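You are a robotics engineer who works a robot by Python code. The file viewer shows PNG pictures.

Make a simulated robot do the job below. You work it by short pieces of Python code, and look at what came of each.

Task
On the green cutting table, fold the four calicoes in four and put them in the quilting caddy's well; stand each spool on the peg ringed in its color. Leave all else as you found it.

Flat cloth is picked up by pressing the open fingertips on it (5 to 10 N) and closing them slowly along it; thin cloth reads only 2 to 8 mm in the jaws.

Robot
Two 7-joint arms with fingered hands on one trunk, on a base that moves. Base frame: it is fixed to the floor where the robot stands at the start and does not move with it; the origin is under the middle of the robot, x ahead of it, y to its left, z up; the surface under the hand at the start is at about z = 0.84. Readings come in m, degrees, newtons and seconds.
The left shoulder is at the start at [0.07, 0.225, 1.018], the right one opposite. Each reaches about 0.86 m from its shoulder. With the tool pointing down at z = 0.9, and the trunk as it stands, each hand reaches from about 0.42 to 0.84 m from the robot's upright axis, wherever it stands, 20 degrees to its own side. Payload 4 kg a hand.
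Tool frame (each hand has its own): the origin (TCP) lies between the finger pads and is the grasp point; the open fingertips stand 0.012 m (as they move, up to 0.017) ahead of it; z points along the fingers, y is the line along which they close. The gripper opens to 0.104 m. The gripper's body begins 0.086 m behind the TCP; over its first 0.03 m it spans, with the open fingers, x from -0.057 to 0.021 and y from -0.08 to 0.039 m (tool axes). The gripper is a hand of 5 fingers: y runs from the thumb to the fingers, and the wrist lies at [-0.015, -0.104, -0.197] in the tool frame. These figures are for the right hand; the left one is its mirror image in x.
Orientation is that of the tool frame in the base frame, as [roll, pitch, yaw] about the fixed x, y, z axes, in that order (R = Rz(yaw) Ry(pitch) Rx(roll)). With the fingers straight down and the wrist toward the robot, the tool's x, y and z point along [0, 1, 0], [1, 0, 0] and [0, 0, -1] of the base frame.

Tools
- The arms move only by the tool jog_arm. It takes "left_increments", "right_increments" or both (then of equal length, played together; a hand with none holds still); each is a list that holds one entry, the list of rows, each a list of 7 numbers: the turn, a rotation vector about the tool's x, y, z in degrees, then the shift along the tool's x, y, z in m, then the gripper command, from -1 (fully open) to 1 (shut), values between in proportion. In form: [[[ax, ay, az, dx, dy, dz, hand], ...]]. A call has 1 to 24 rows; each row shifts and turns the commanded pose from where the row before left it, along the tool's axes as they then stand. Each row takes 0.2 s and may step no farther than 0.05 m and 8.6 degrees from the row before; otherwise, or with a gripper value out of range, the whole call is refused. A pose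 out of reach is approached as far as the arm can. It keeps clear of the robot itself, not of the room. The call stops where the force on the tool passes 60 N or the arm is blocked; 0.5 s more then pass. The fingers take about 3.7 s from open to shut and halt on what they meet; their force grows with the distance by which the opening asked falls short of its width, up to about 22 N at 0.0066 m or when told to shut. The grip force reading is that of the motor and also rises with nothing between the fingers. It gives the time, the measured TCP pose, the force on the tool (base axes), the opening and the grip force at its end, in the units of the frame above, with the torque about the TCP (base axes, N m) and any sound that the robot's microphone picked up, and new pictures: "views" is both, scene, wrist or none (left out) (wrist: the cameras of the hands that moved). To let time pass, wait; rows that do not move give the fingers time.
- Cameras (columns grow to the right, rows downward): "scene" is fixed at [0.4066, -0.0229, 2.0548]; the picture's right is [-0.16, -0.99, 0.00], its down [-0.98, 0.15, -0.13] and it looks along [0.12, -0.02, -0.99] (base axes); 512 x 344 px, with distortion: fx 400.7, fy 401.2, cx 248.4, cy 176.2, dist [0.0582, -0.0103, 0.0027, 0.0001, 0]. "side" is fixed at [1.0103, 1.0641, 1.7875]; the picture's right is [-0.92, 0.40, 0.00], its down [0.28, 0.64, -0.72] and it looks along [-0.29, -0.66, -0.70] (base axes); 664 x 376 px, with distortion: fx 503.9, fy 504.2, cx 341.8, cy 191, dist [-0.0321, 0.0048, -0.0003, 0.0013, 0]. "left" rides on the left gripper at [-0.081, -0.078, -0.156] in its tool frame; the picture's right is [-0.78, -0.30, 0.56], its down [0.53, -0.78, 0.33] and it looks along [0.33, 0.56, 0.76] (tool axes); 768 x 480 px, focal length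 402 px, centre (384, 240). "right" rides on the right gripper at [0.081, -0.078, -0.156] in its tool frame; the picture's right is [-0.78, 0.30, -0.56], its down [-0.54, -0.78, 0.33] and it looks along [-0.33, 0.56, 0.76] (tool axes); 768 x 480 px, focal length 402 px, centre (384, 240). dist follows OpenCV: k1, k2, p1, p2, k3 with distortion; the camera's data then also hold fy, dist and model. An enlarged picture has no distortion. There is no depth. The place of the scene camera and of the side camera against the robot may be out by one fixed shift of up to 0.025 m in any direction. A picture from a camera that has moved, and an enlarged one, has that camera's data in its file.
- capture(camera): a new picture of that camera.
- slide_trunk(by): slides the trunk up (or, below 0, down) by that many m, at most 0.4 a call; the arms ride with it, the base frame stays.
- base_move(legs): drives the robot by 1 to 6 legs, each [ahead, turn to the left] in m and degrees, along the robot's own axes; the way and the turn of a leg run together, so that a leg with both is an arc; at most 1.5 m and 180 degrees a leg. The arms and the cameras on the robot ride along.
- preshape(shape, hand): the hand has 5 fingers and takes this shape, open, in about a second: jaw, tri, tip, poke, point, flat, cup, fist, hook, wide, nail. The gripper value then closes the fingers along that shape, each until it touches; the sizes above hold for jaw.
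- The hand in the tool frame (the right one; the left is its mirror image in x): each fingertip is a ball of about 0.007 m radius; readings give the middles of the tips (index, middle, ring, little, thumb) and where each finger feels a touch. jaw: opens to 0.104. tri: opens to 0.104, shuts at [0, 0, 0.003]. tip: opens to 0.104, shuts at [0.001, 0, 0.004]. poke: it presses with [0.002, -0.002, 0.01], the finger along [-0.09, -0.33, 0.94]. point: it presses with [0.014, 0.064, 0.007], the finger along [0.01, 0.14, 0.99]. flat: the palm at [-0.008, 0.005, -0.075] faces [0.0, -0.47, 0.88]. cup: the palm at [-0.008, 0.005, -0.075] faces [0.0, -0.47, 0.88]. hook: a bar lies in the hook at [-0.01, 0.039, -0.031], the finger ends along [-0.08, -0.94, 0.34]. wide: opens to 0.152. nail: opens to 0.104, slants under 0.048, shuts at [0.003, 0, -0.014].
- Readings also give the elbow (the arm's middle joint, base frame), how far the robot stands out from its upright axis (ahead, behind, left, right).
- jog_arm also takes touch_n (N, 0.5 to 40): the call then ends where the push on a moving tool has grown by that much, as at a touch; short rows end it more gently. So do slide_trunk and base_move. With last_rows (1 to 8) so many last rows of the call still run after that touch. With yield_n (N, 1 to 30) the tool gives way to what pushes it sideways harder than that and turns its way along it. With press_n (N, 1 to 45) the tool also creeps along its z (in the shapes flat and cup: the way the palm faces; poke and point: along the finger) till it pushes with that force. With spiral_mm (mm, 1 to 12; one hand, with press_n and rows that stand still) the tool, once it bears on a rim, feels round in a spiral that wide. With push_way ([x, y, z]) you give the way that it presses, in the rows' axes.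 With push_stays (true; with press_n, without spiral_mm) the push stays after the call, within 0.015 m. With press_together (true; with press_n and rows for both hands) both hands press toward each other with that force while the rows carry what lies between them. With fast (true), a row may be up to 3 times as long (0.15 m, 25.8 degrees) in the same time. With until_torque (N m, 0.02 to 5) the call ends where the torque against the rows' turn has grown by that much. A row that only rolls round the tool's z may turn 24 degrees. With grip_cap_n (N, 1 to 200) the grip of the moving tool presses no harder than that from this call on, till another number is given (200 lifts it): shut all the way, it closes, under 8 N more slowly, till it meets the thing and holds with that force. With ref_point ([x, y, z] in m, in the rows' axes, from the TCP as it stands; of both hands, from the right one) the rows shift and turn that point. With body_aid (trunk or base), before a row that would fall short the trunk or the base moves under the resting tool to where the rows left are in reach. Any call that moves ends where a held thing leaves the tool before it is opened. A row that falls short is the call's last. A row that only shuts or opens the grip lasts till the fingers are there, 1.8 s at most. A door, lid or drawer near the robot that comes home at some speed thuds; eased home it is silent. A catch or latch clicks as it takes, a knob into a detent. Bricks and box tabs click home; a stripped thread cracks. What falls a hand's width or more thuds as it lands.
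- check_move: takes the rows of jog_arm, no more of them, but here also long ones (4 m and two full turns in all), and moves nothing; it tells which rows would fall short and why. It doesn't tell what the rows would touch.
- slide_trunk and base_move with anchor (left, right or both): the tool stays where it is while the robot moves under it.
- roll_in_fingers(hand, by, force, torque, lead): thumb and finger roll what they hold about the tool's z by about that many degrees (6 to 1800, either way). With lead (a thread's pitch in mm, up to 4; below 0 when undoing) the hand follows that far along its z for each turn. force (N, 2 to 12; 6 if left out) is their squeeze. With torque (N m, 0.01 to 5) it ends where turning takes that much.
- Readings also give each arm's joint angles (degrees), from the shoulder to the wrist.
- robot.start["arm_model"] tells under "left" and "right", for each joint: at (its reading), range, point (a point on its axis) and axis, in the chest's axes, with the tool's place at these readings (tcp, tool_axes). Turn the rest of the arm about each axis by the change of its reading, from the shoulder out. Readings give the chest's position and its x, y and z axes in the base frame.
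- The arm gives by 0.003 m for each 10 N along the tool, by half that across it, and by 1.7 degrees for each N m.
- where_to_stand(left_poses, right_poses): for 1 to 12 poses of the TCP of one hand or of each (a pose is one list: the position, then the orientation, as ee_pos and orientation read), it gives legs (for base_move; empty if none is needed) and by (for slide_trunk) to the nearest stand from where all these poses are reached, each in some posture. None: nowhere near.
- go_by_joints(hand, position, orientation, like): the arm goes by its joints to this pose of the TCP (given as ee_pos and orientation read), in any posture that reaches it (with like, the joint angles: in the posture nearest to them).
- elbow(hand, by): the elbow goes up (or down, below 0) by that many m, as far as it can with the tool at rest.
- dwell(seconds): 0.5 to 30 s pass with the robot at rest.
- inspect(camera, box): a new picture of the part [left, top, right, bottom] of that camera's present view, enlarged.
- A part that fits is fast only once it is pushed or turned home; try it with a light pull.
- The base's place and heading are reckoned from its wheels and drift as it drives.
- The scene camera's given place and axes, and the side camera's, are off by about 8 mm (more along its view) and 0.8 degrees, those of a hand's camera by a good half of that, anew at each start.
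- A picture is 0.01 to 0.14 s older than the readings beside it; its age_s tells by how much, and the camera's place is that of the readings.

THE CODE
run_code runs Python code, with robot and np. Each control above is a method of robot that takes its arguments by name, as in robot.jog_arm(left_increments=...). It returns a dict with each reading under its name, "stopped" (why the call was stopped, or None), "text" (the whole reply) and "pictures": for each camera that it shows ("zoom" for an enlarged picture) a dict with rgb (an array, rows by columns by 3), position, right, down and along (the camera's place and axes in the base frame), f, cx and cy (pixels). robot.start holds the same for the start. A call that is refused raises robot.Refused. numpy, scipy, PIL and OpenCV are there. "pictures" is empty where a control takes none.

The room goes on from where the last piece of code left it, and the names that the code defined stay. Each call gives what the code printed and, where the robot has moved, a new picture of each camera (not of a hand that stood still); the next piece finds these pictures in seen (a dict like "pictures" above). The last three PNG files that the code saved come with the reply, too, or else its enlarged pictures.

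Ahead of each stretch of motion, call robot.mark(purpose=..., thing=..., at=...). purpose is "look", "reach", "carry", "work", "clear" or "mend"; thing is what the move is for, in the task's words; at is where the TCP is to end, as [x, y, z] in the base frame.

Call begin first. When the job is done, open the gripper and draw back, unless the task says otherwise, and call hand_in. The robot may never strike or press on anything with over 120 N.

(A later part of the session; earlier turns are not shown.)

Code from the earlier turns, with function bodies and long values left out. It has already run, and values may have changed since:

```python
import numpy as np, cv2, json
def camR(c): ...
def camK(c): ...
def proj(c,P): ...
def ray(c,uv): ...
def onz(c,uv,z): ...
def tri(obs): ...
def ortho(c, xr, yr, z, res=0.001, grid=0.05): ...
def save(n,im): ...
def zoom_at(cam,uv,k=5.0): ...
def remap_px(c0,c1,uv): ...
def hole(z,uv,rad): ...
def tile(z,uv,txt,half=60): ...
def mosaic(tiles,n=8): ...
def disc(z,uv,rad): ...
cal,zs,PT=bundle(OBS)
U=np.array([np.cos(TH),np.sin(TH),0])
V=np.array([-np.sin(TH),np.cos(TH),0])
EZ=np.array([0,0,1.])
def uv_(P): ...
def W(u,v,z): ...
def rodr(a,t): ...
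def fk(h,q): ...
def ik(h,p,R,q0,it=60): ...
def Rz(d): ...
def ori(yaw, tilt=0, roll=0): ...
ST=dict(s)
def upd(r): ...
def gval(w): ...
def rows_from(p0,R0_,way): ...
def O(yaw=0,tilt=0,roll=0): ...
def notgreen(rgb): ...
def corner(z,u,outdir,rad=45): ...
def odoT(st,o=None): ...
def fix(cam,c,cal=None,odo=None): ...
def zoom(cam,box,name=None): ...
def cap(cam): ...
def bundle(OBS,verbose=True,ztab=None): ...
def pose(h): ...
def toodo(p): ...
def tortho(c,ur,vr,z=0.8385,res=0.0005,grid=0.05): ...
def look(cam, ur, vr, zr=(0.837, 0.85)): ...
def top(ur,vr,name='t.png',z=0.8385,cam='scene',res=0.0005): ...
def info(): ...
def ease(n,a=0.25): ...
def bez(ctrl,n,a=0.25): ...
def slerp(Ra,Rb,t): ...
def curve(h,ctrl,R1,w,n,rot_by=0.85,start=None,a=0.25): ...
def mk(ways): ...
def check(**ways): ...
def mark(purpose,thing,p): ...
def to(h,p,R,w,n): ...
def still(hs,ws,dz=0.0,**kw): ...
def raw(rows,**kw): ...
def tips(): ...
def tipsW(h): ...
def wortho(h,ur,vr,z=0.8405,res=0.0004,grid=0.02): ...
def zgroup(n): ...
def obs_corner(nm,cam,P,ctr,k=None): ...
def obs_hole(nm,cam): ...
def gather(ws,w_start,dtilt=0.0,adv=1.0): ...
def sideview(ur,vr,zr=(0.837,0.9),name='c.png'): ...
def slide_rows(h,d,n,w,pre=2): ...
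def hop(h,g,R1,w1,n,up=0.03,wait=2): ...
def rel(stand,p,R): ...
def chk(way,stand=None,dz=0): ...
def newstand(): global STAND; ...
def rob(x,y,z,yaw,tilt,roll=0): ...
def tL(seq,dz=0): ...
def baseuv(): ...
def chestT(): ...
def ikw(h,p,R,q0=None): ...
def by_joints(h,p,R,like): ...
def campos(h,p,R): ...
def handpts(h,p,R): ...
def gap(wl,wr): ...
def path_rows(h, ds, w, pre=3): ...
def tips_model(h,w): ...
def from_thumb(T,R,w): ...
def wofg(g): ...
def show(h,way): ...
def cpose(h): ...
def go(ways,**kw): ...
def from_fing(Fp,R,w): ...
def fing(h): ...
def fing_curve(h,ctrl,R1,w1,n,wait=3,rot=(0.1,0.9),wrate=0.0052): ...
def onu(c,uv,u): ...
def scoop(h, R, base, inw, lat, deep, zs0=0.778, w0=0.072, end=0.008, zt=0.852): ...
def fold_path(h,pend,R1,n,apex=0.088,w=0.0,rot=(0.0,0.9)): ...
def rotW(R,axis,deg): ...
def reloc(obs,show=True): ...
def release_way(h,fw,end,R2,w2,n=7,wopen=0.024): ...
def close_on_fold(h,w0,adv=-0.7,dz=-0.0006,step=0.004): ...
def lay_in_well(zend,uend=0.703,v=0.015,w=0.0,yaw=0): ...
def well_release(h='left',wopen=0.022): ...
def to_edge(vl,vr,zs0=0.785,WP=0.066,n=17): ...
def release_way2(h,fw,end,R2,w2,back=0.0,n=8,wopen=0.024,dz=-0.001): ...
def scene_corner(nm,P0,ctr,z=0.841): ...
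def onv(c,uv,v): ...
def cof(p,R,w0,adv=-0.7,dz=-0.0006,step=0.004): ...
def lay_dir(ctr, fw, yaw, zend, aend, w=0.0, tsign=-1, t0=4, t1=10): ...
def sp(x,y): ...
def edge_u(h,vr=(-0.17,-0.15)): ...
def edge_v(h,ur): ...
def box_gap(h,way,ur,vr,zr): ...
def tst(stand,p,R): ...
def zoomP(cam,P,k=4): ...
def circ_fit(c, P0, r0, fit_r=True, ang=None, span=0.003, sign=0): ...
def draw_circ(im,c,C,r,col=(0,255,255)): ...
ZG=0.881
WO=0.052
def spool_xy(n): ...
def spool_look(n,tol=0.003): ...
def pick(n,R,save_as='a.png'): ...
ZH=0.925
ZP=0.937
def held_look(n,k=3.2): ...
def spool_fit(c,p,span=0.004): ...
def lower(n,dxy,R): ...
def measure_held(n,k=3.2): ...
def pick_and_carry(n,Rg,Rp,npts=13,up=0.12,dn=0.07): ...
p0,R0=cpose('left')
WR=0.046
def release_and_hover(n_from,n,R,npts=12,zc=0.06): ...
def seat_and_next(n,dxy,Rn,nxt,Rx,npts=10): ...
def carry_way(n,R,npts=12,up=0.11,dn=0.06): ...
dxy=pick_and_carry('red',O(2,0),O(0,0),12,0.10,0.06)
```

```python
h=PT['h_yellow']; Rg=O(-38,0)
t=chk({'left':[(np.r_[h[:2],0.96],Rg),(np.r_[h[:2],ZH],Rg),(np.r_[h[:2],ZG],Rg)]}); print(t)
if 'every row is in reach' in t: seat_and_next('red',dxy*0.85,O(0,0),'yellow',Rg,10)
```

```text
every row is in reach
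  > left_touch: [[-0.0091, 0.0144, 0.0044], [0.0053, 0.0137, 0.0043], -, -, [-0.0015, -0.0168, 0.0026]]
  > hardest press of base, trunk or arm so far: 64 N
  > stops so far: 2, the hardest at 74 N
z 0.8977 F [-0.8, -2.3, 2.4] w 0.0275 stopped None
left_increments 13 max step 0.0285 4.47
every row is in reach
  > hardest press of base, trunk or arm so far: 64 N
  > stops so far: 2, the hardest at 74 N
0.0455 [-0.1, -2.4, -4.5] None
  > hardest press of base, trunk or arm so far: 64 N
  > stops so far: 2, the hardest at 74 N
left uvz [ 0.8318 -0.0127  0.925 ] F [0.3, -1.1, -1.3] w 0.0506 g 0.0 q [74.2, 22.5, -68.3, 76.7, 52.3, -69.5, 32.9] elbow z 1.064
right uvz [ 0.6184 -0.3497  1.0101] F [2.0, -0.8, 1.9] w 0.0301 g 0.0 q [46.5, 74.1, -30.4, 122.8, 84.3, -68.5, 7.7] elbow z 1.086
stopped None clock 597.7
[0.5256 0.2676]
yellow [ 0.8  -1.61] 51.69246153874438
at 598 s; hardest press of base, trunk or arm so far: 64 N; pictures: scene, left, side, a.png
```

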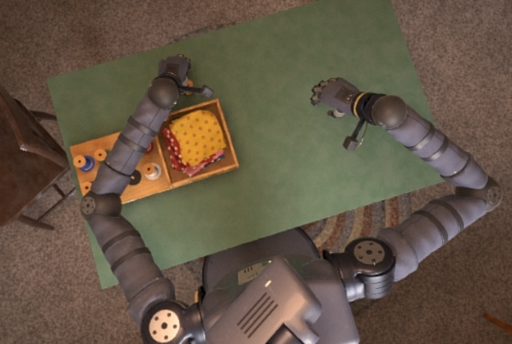

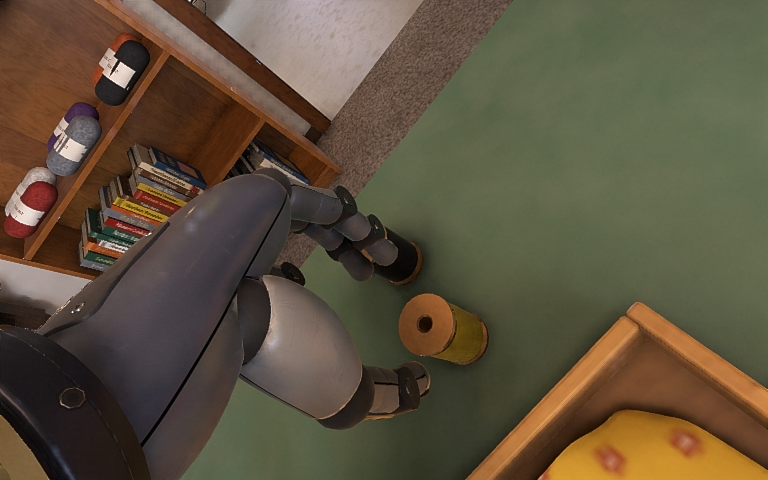

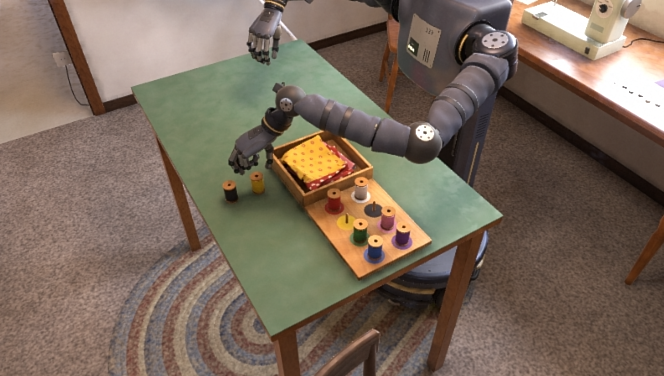

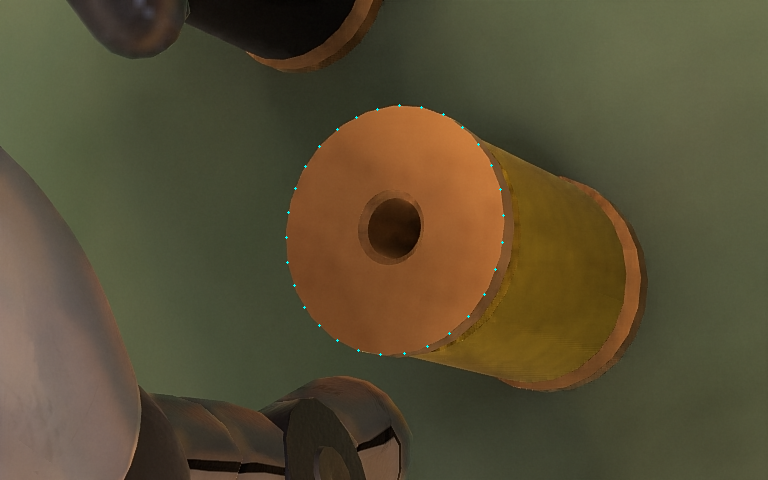

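```python
p,R=pose('left'); z,c=zoomP('side',p,6); im=c['rgb'].copy()
# the black spool as it will lie against the hand at the grasp
dz=EZ*(p[2]-ZG)
draw_circ(im,c,PT['h_black']+dz,0.017,(0,255,255)); draw_circ(im,c,PT['h_black'],0.017,(0,255,0)); draw_circ(im,c,PT['h_yellow']+dz,0.017,(255,0,255))
save('a.png',im)
cl=fix('left',cap('left')); im2=cl['rgb'].copy(); draw_circ(im2,cl,PT['h_black']+dz,0.017,(0,255,255)); draw_circ(im2,cl,PT['h_yellow']+dz,0.017,(255,0,255)); save('b.png',im2)
print(R.T@(PT['h_black']+dz-p))
```

```text
[ 0.0192  0.0712 -0.0101]
at 598 s; hardest press of base, trunk or arm so far: 64 N; pictures: a.png, b.png
```

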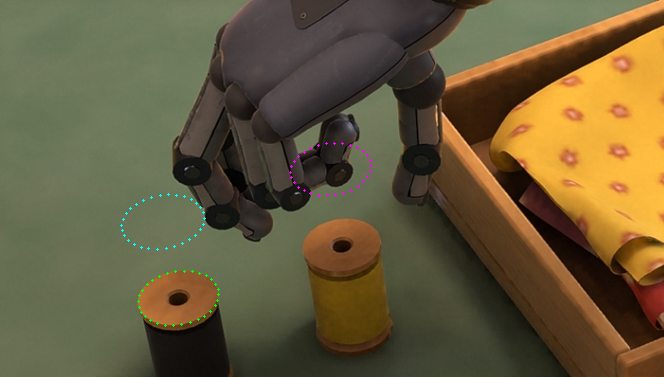

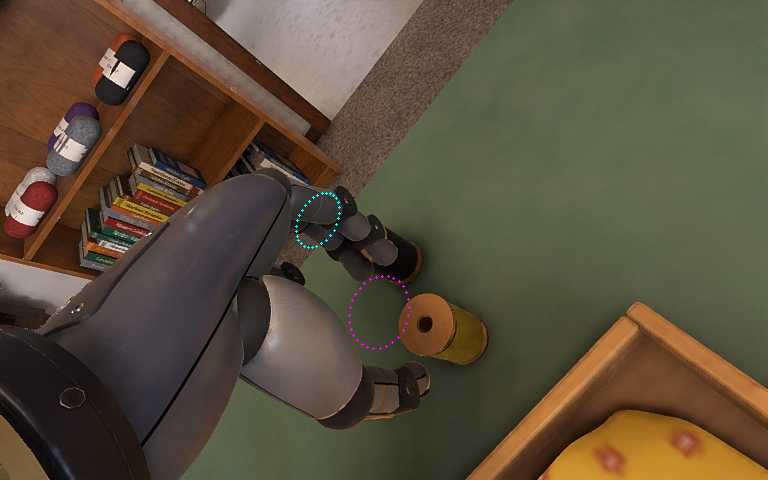

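```python
print(R0.round(3))
p,R=pose('left'); print('actual yaw in table frame',np.degrees(np.arctan2(*uv_(R[:,1])[::-1])))
```

```text
[[-0.317  0.948 -0.002]
 [ 0.948  0.317 -0.001]
 [-0.    -0.002 -1.   ]]
actual yaw in table frame -19.531837592465955
at 598 s; hardest press of base, trunk or arm so far: 64 N; pictures: none, as the robot has not moved
```

```python
R0=np.array([[0,1,0],[1,0,0],[0,0,-1.]])
def pick2(n,R,save_as='b.png'):
    C,s,im=spool_look(n); print(n,'seen off by',(uv_(C-PT['h_'+n])*1000).round(2),'score',round(s)); save(save_as,im)
    if s<18: print('NOT SURE, no grasp'); return False
    G=np.r_[C[:2],ZG]; p,Rc=cpose('left'); fs=np.array([0.12,0.3,0.52,0.76,0.93,1.0]); Rs=slerp(Rc,R,np.clip(np.arange(1,7)/3.5,0,1))
    w=[(np.r_[(p+(G-p)*min(1,f*2.5))[:2],p[2]+(ZG-p[2])*f],Rs[i],gval(WO)) for i,f in enumerate(fs)]+[(G,R,gval(0.02))]*5
    if not check(left=w): return False
    mark('reach',n+' spool',G); r=go({'left':w}); print('w',ST['left_width'],'grip',ST['left_grip_force'],ST['left_contact_force'],'elbow',uv_(np.array(ST['left_elbow'])),ST['left_elbow'][2])
    return 0.024<ST['left_width']<0.036 and not r['stopped']
def carry_to(n,Rp,npts,up,dn):
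    way,T=carry_way(n,Rp,npts,up,dn)
    print(np.array([np.r_[uv_(p),p[2]] for p,_,_ in way]).round(3))
    if not check(left=way): return None
    mark('carry',n+' spool',np.r_[T[:2],0.898]); r=go({'left':way}); info(); print(uv_(np.array(ST['left_elbow'])))
    return measure_held(n)
def carry_way(n,R,npts=12,up=0.11,dn=0.06):
    p0,_=cpose('left'); T=np.r_[(PT['d_'+n]-U*0.0022-V*0.0005)[:2],ZP]
    return curve('left',[p0+EZ*up,T+EZ*dn,T],R,0.02,npts),T
if pick2('yellow',O(-39,0)): dxy=carry_to('yellow',O(5,0),14,0.15,0.095)
```

```text
yellow seen off by [ 0.8  -1.61] score 50
left_increments 11 max step 0.0106 5.56
every row is in reach
  > left_touch: [[-0.0074, 0.016, 0.0047], [0.0064, 0.0145, 0.0041], -, -, [-0.001, -0.0153, 0.0031]]
  > hardest press of base, trunk or arm so far: 64 N
  > stops so far: 2, the hardest at 74 N
w 0.026 grip 9.3 [0.2, -0.4, 0.1] elbow [0.5186 0.2685] 1.043
[[ 0.832 -0.014  0.89 ]
 [ 0.83  -0.012  0.908]
 [ 0.825 -0.003  0.934]
 [ 0.815  0.014  0.959]
 [ 0.802  0.037  0.977]
 [ 0.788  0.062  0.99 ]
 [ 0.773  0.089  0.998]
 [ 0.757  0.116  1.002]
 [ 0.741  0.144  1.001]
 [ 0.725  0.171  0.995]
 [ 0.711  0.197  0.982]
 [ 0.701  0.214  0.963]
 [ 0.697  0.22   0.946]
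 [ 0.697  0.221  0.937]]
left_increments 14 max step 0.0319 3.69
every row is in reach
  > left_touch: [[-0.0069, 0.0166, 0.0044], [0.0062, 0.0153, 0.0035], -, -, [-0.0005, -0.0166, 0.0027]]
  > hardest press of base, trunk or arm so far: 64 N
  > stops so far: 2, the hardest at 74 N
left uvz [0.6972 0.2216 0.9374] F [-0.4, -1.5, -1.0] w 0.0264 g 9.6 q [65.8, 65.1, -62.8, 116.0, 53.5, -76.9, 54.9] elbow z 1.087
right uvz [ 0.6184 -0.3498  1.0098] F [1.9, -1.1, 1.7] w 0.0301 g 0.1 q [46.5, 74.1, -30.4, 122.8, 84.3, -68.6, 7.7] elbow z 1.086
stopped None clock 604.4
[0.3704 0.4525]
top [3.71 0.46] r 16.93 43 | bottom [ 2.61 -0.53] 51 | ring rel PT [ 0.77 -0.47] 37 | ring-bottom [ 0.17 -0.09]
at 604 s; hardest press of base, trunk or arm so far: 64 N; pictures: scene, left, side, b.png, a.png
```

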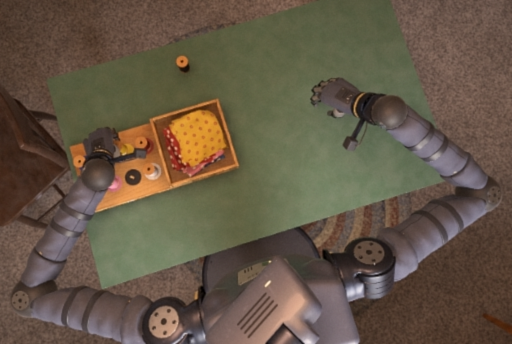

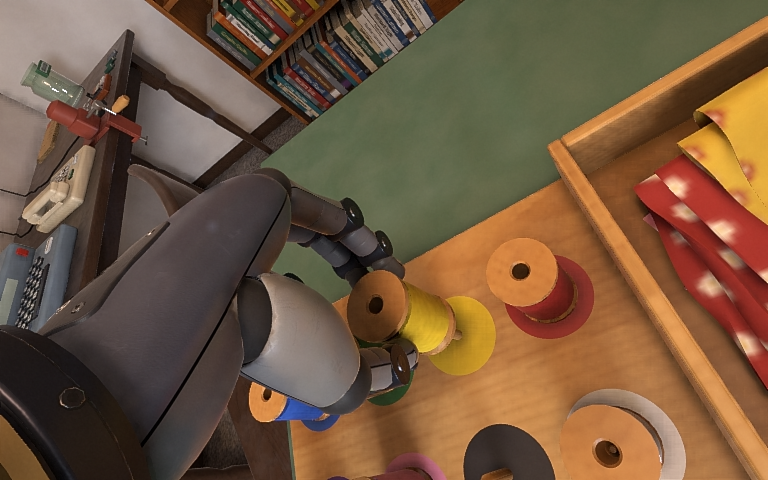

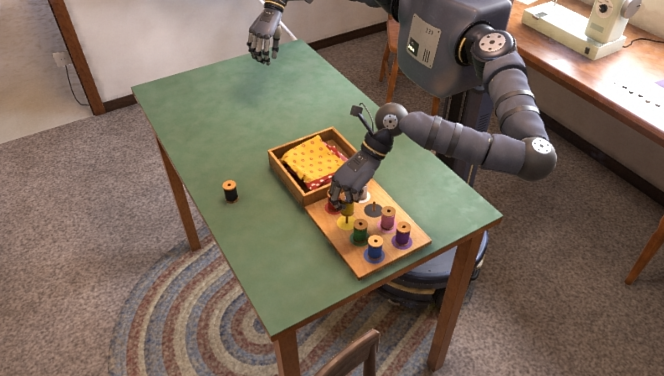

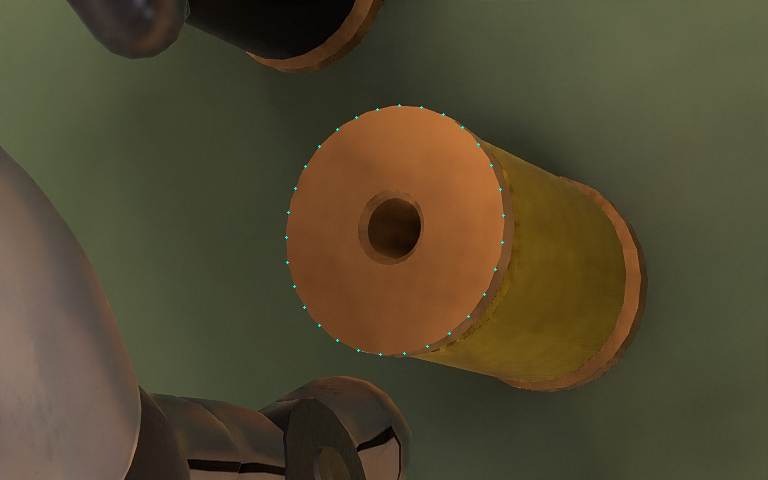

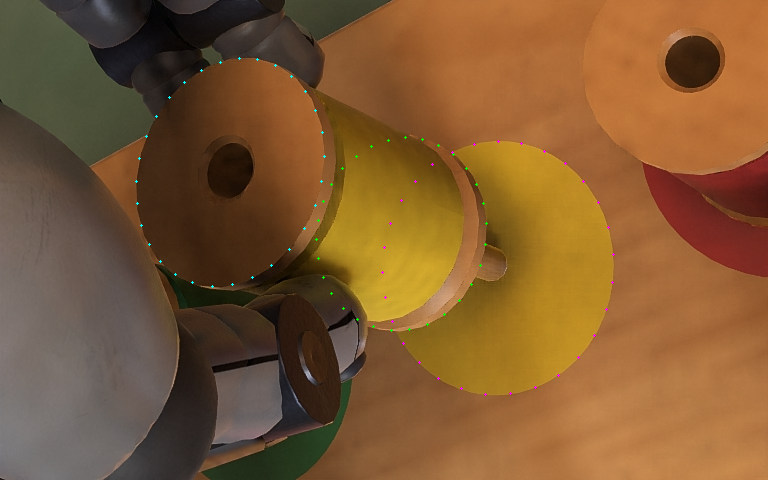

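```python
seat_and_next('yellow',dxy-U*0.0003-V*0.0003,O(5,0),'black',O(-18,0),12)
```

```text
> left_touch: [[-0.0071, 0.0159, 0.0035], [0.0063, 0.0149, 0.0039], -, -, [-0.001, -0.0154, 0.0032]]
  > hardest press of base, trunk or arm so far: 64 N
  > stops so far: 2, the hardest at 74 N
z 0.8975 F [0.2, -0.5, 2.4] w 0.0264 stopped None
left_increments 15 max step 0.0321 2.27
every row is in reach
  > hardest press of base, trunk or arm so far: 64 N
  > stops so far: 2, the hardest at 74 N
0.0453 [0.6, -2.0, -1.7] None
  > hardest press of base, trunk or arm so far: 64 N
  > stops so far: 2, the hardest at 74 N
left uvz [ 0.9064 -0.0182  0.9239] F [-0.3, -0.8, 0.7] w 0.0506 g 0.2 q [78.1, 10.0, -66.2, 48.5, 54.3, -62.8, 20.1] elbow z 1.0831
right uvz [ 0.6184 -0.3496  1.01  ] F [2.2, -0.9, 1.3] w 0.0301 g 0.0 q [46.4, 74.1, -30.4, 122.8, 84.2, -68.4, 7.7] elbow z 1.086
stopped None clock 611.4
[0.5453 0.1982]
black [ 0.71 -1.27] 48.69176709165054
at 611 s; hardest press of base, trunk or arm so far: 64 N; pictures: scene, left, side, a.png
```

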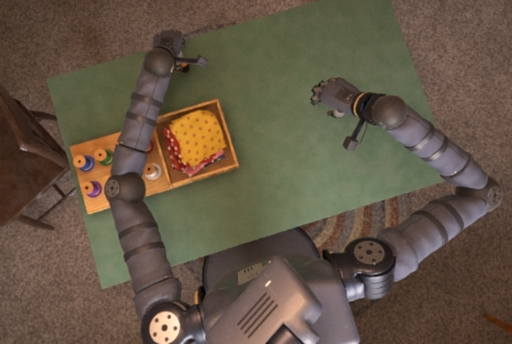

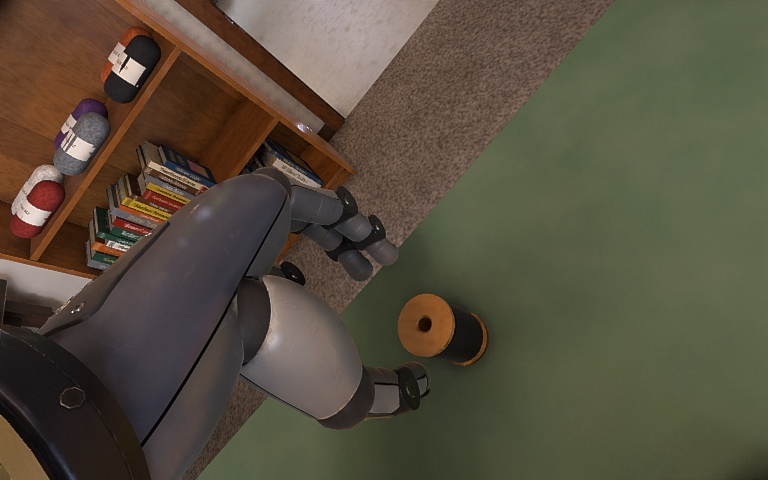

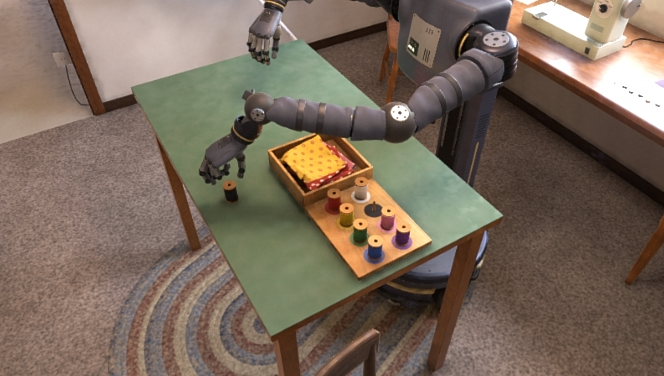

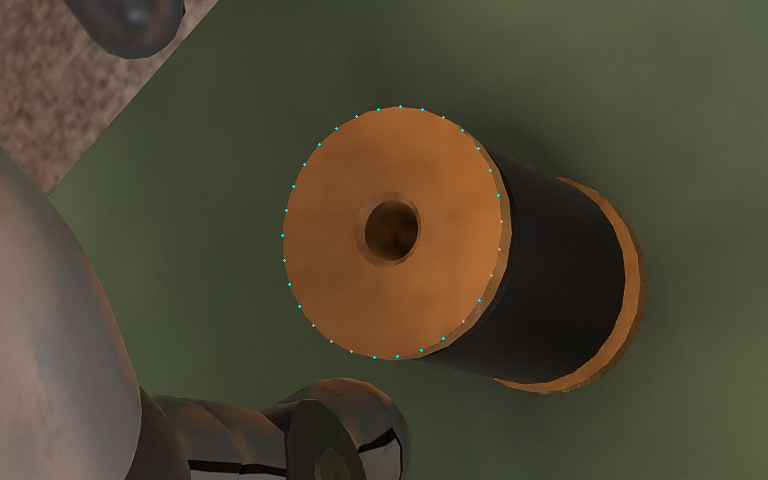

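```python
if pick('black',O(-18,0),'b.png'): dxy=carry_to('black',O(12,0),16,0.15,0.10)
```

```text
black seen off by [ 0.7  -1.26] score 48
  > left_touch: [[-0.007, 0.016, 0.0037], [0.0048, 0.0165, 0.0041], -, -, [-0.0004, -0.0169, 0.0038]]
  > hardest press of base, trunk or arm so far: 64 N
  > stops so far: 2, the hardest at 74 N
w 0.0266 grip 6.3 [0.7, -1.7, -0.1] [[-0.0088, 0.0198, 0.0043], [0.0086, 0.0192, 0.0033], [0.025, -0.006, -0.0646], [0.0368, -0.0057, -0.0693], [0.0003, -0.0218, 0.0022]] elbow [0.5419 0.1956] 1.065
[[ 0.905 -0.019  0.89 ]
 [ 0.902 -0.016  0.908]
 [ 0.892 -0.008  0.932]
 [ 0.873  0.008  0.956]
 [ 0.85   0.027  0.974]
 [ 0.825  0.048  0.987]
 [ 0.799  0.07   0.995]
 [ 0.772  0.092  1.001]
 [ 0.745  0.114  1.004]
 [ 0.719  0.136  1.004]
 [ 0.692  0.159  1.   ]
 [ 0.665  0.181  0.993]
 [ 0.641  0.201  0.98 ]
 [ 0.624  0.215  0.963]
 [ 0.618  0.22   0.947]
 [ 0.617  0.221  0.937]]
left_increments 16 max step 0.035 2.22
every row is in reach
  > left_touch: [[-0.006, 0.0159, 0.0043], [0.0047, 0.0163, 0.0034], -, -, [0.0002, -0.016, 0.0026]]
  > hardest press of base, trunk or arm so far: 64 N
  > stops so far: 2, the hardest at 74 N
left uvz [0.617  0.2205 0.9368] F [-0.4, -2.2, -0.4] w 0.0268 g 6.2 q [61.1, 73.1, -60.7, 133.2, 50.3, -84.1, 70.3] elbow z 1.097
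right uvz [ 0.6184 -0.3499  1.0098] F [2.6, -0.3, 1.9] w 0.0301 g 0.1 q [46.4, 74.1, -30.4, 122.8, 84.3, -68.5, 7.7] elbow z 1.086
stopped None clock 618.2
[0.3286 0.4714]
top [3.68 0.54] r 17.11 41 | bottom [2.47 0.86] 58 | ring rel PT [-0.16 -0.48] 59 | ring-bottom [-0.45 -0.5 ]
at 618 s; hardest press of base, trunk or arm so far: 64 N; pictures: scene, left, side, b.png, a.png
```

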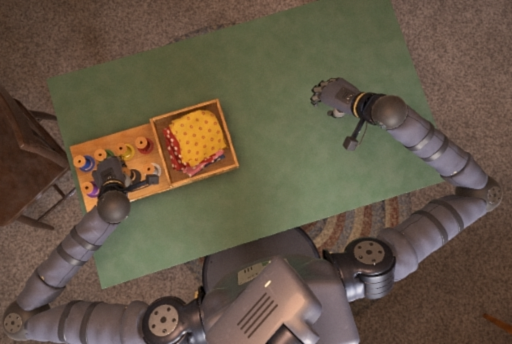

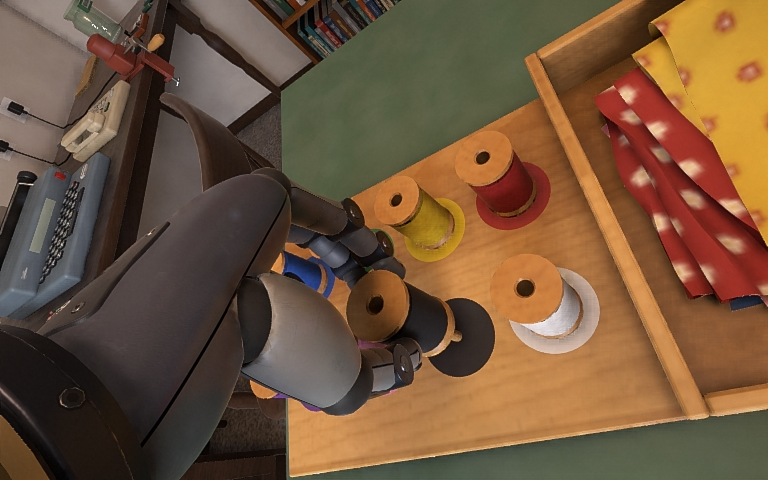

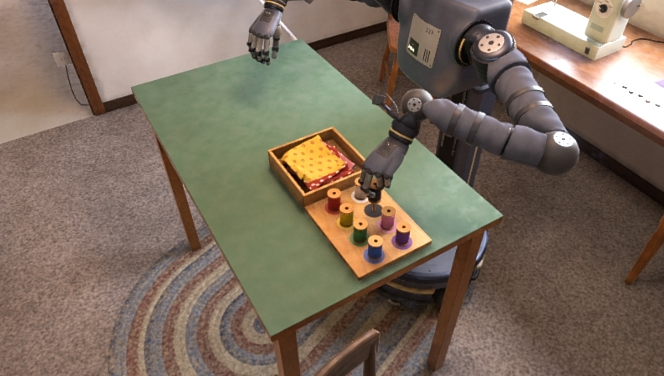

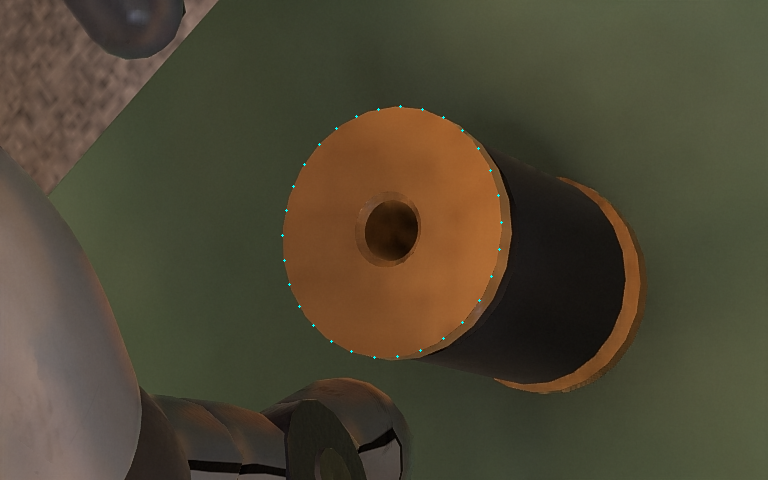

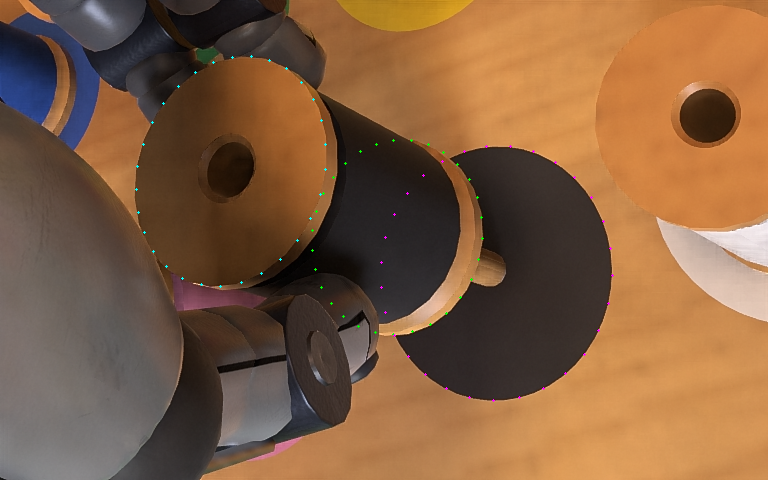

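```python
if lower('black',dxy-U*0.0003,O(12,0)):
    p0,Rc=cpose('left')
    w1=[(p0,Rc,gval(WR)),(p0+EZ*0.008,Rc,gval(WR)),(p0+EZ*0.026,Rc,gval(WR))]
    Q=W(0.53,0.27,1.04)
    w2=curve('left',[w1[-1][0]+EZ*0.09,Q],O(5,0),[0.05,0.056,0.062,0.068,0.074,0.08,0.08,0.08],8,start=(w1[-1][0],Rc),a=0.15)
    if check(left=w1+w2):
        mark('clear','black spool',Q); r=go({'left':w1+w2}); info(); print(uv_(np.array(ST['left_elbow'])))
```

```text
> left_touch: [[-0.0056, 0.0166, 0.0034], [0.0067, 0.0153, 0.0036], -, -, [0.0012, -0.0172, 0.0028]]
  > hardest press of base, trunk or arm so far: 64 N
  > stops so far: 2, the hardest at 74 N
z 0.8977 F [0.2, -1.3, 1.6] w 0.026 stopped None
left_increments 11 max step 0.0235 1.06
every row is in reach
  > hardest press of base, trunk or arm so far: 64 N
  > stops so far: 2, the hardest at 74 N
left uvz [0.5296 0.2704 1.04  ] F [0.9, -2.8, -1.8] w 0.0814 g 0.0 q [72.3, 98.4, -49.9, 141.8, 80.5, -78.4, 52.7] elbow z 1.164
right uvz [ 0.6186 -0.3498  1.0098] F [2.9, -0.3, 1.5] w 0.0301 g 0.1 q [46.6, 74.1, -30.3, 122.8, 84.3, -68.6, 7.7] elbow z 1.085
stopped None clock 624.0
[0.198  0.4905]
at 624 s; hardest press of base, trunk or arm so far: 64 N; pictures: scene, left, side
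```

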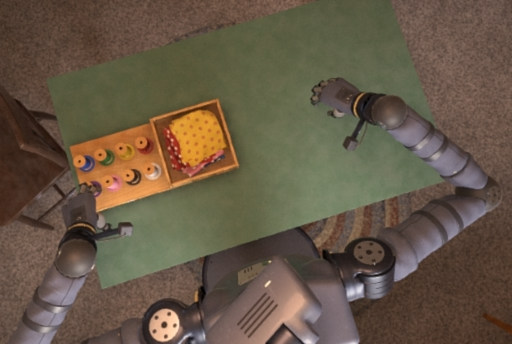

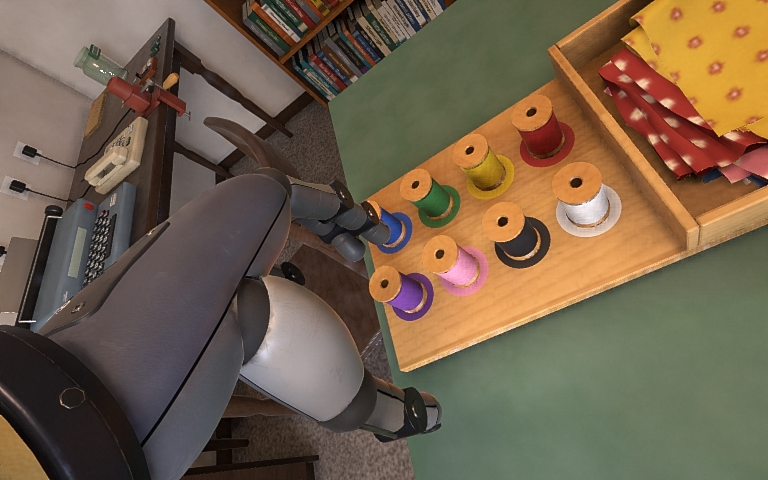

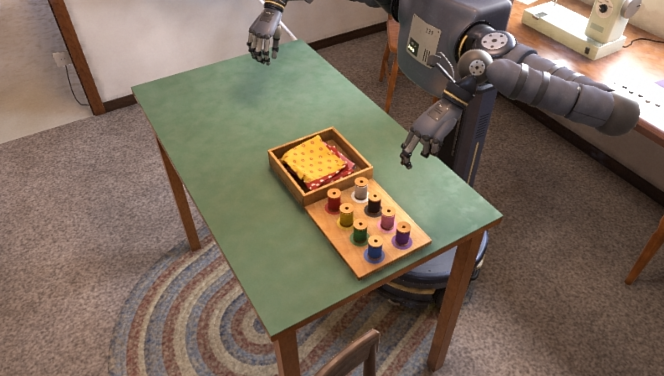

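```python
for n in ['white','black','pink','purple','red','yellow','green']:
    T=PT['d_'+n]+EZ*0.0513; z,c=zoomP('left',T,5); C,r_,s=circ_fit(c,T,0.017,sign=0,fit_r=True,span=0.003)
    print(n,'top off the peg axis (mm)',(uv_(C-T)*1000).round(1),'r',round(r_*1000,2),round(s))
z,c=zoomP('side',W(0.66,0.25,0.88),4.5); save('a.png',c['rgb'])
z,c=zoomP('side',W(0.66,0.02,0.88),5); save('b.png',c['rgb'])
im=top((0.52,0.80),(-0.12,0.40),z=0.885,res=0.0006)
```

```text
white top off the peg axis (mm) [ 0.2 -1.6] r 16.95 31
black top off the peg axis (mm) [-0.6 -0.8] r 17.51 35
pink top off the peg axis (mm) [ 0.5 -1.3] r 16.95 31
purple top off the peg axis (mm) [-0.2 -1.8] r 16.98 49
red top off the peg axis (mm) [ 1. -1.] r 16.97 29
yellow top off the peg axis (mm) [ 1.2 -1.5] r 16.96 31
green top off the peg axis (mm) [ 0.6 -1.6] r 16.95 29
at 624 s; hardest press of base, trunk or arm so far: 64 N; pictures: a.png, b.png, t.png
```

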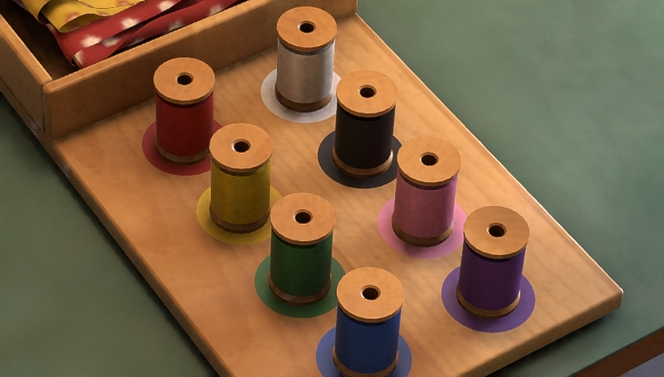

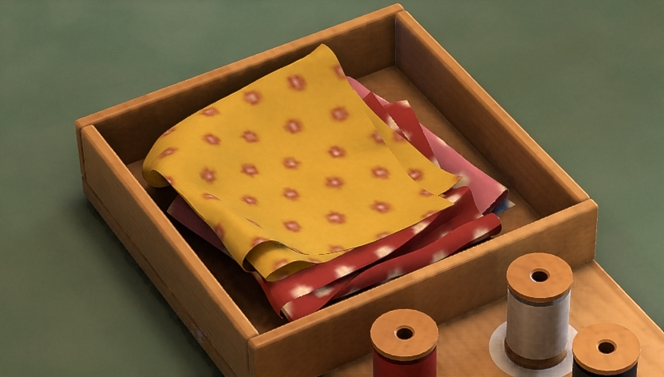

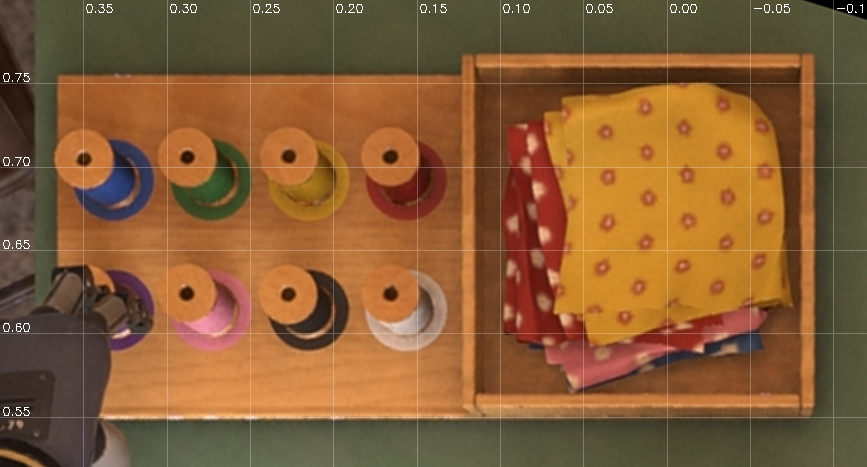

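```python
p0,Rc=cpose('right'); Q=W(0.54,-0.37,1.04)
w=curve('right',[Q],Rc,[0.04,0.05,0.06,0.07,0.07,0.07],6)
if check(right=w):
    mark('clear','calicoes',Q); r=go({'right':w}); info()
```

```text
right_increments 6 max step 0.0174 0.0
every row is in reach
  > hardest press of base, trunk or arm so far: 64 N
  > stops so far: 2, the hardest at 74 N
left uvz [0.5293 0.2706 1.04  ] F [-0.8, -2.9, -1.2] w 0.0814 g 0.0 q [72.3, 98.3, -49.9, 141.8, 80.5, -78.5, 52.7] elbow z 1.164
right uvz [ 0.5392 -0.37    1.0403] F [0.7, 0.6, 0.8] w 0.0693 g 0.1 q [43.1, 101.2, -29.4, 133.4, 103.6, -52.5, 2.9] elbow z 1.193
stopped None clock 625.5
at 626 s; hardest press of base, trunk or arm so far: 64 N; pictures: scene, right, side
```

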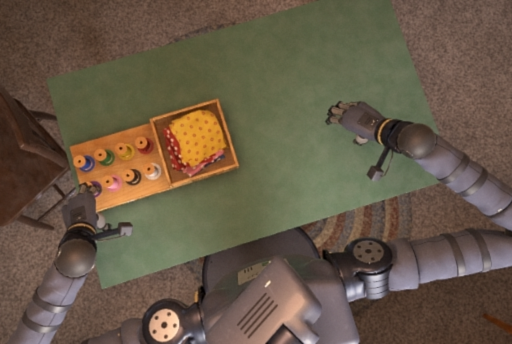

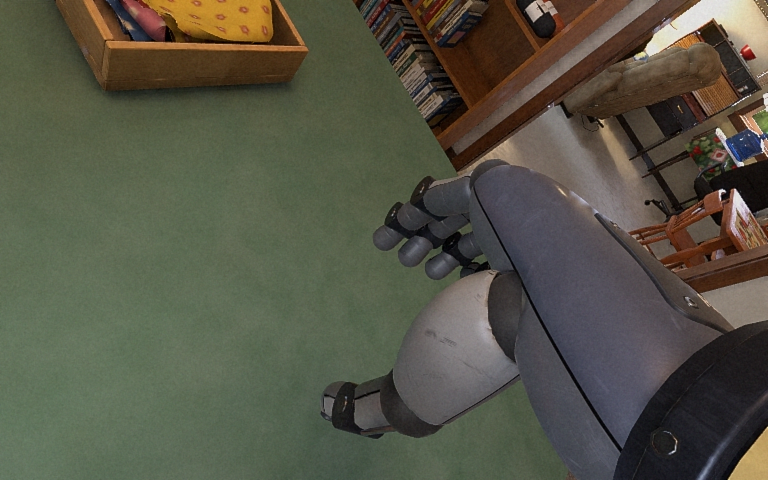

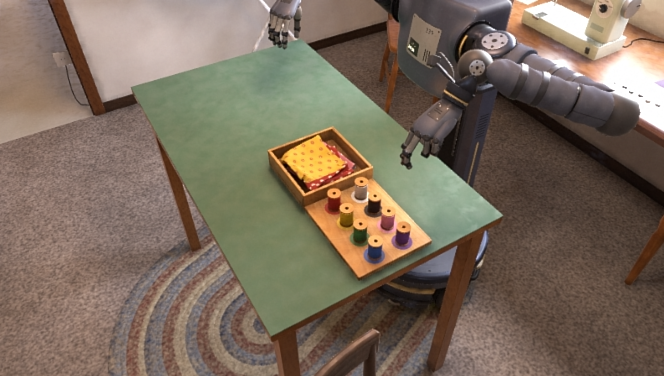

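Request:
hand_in()

```text
Handed in.
```

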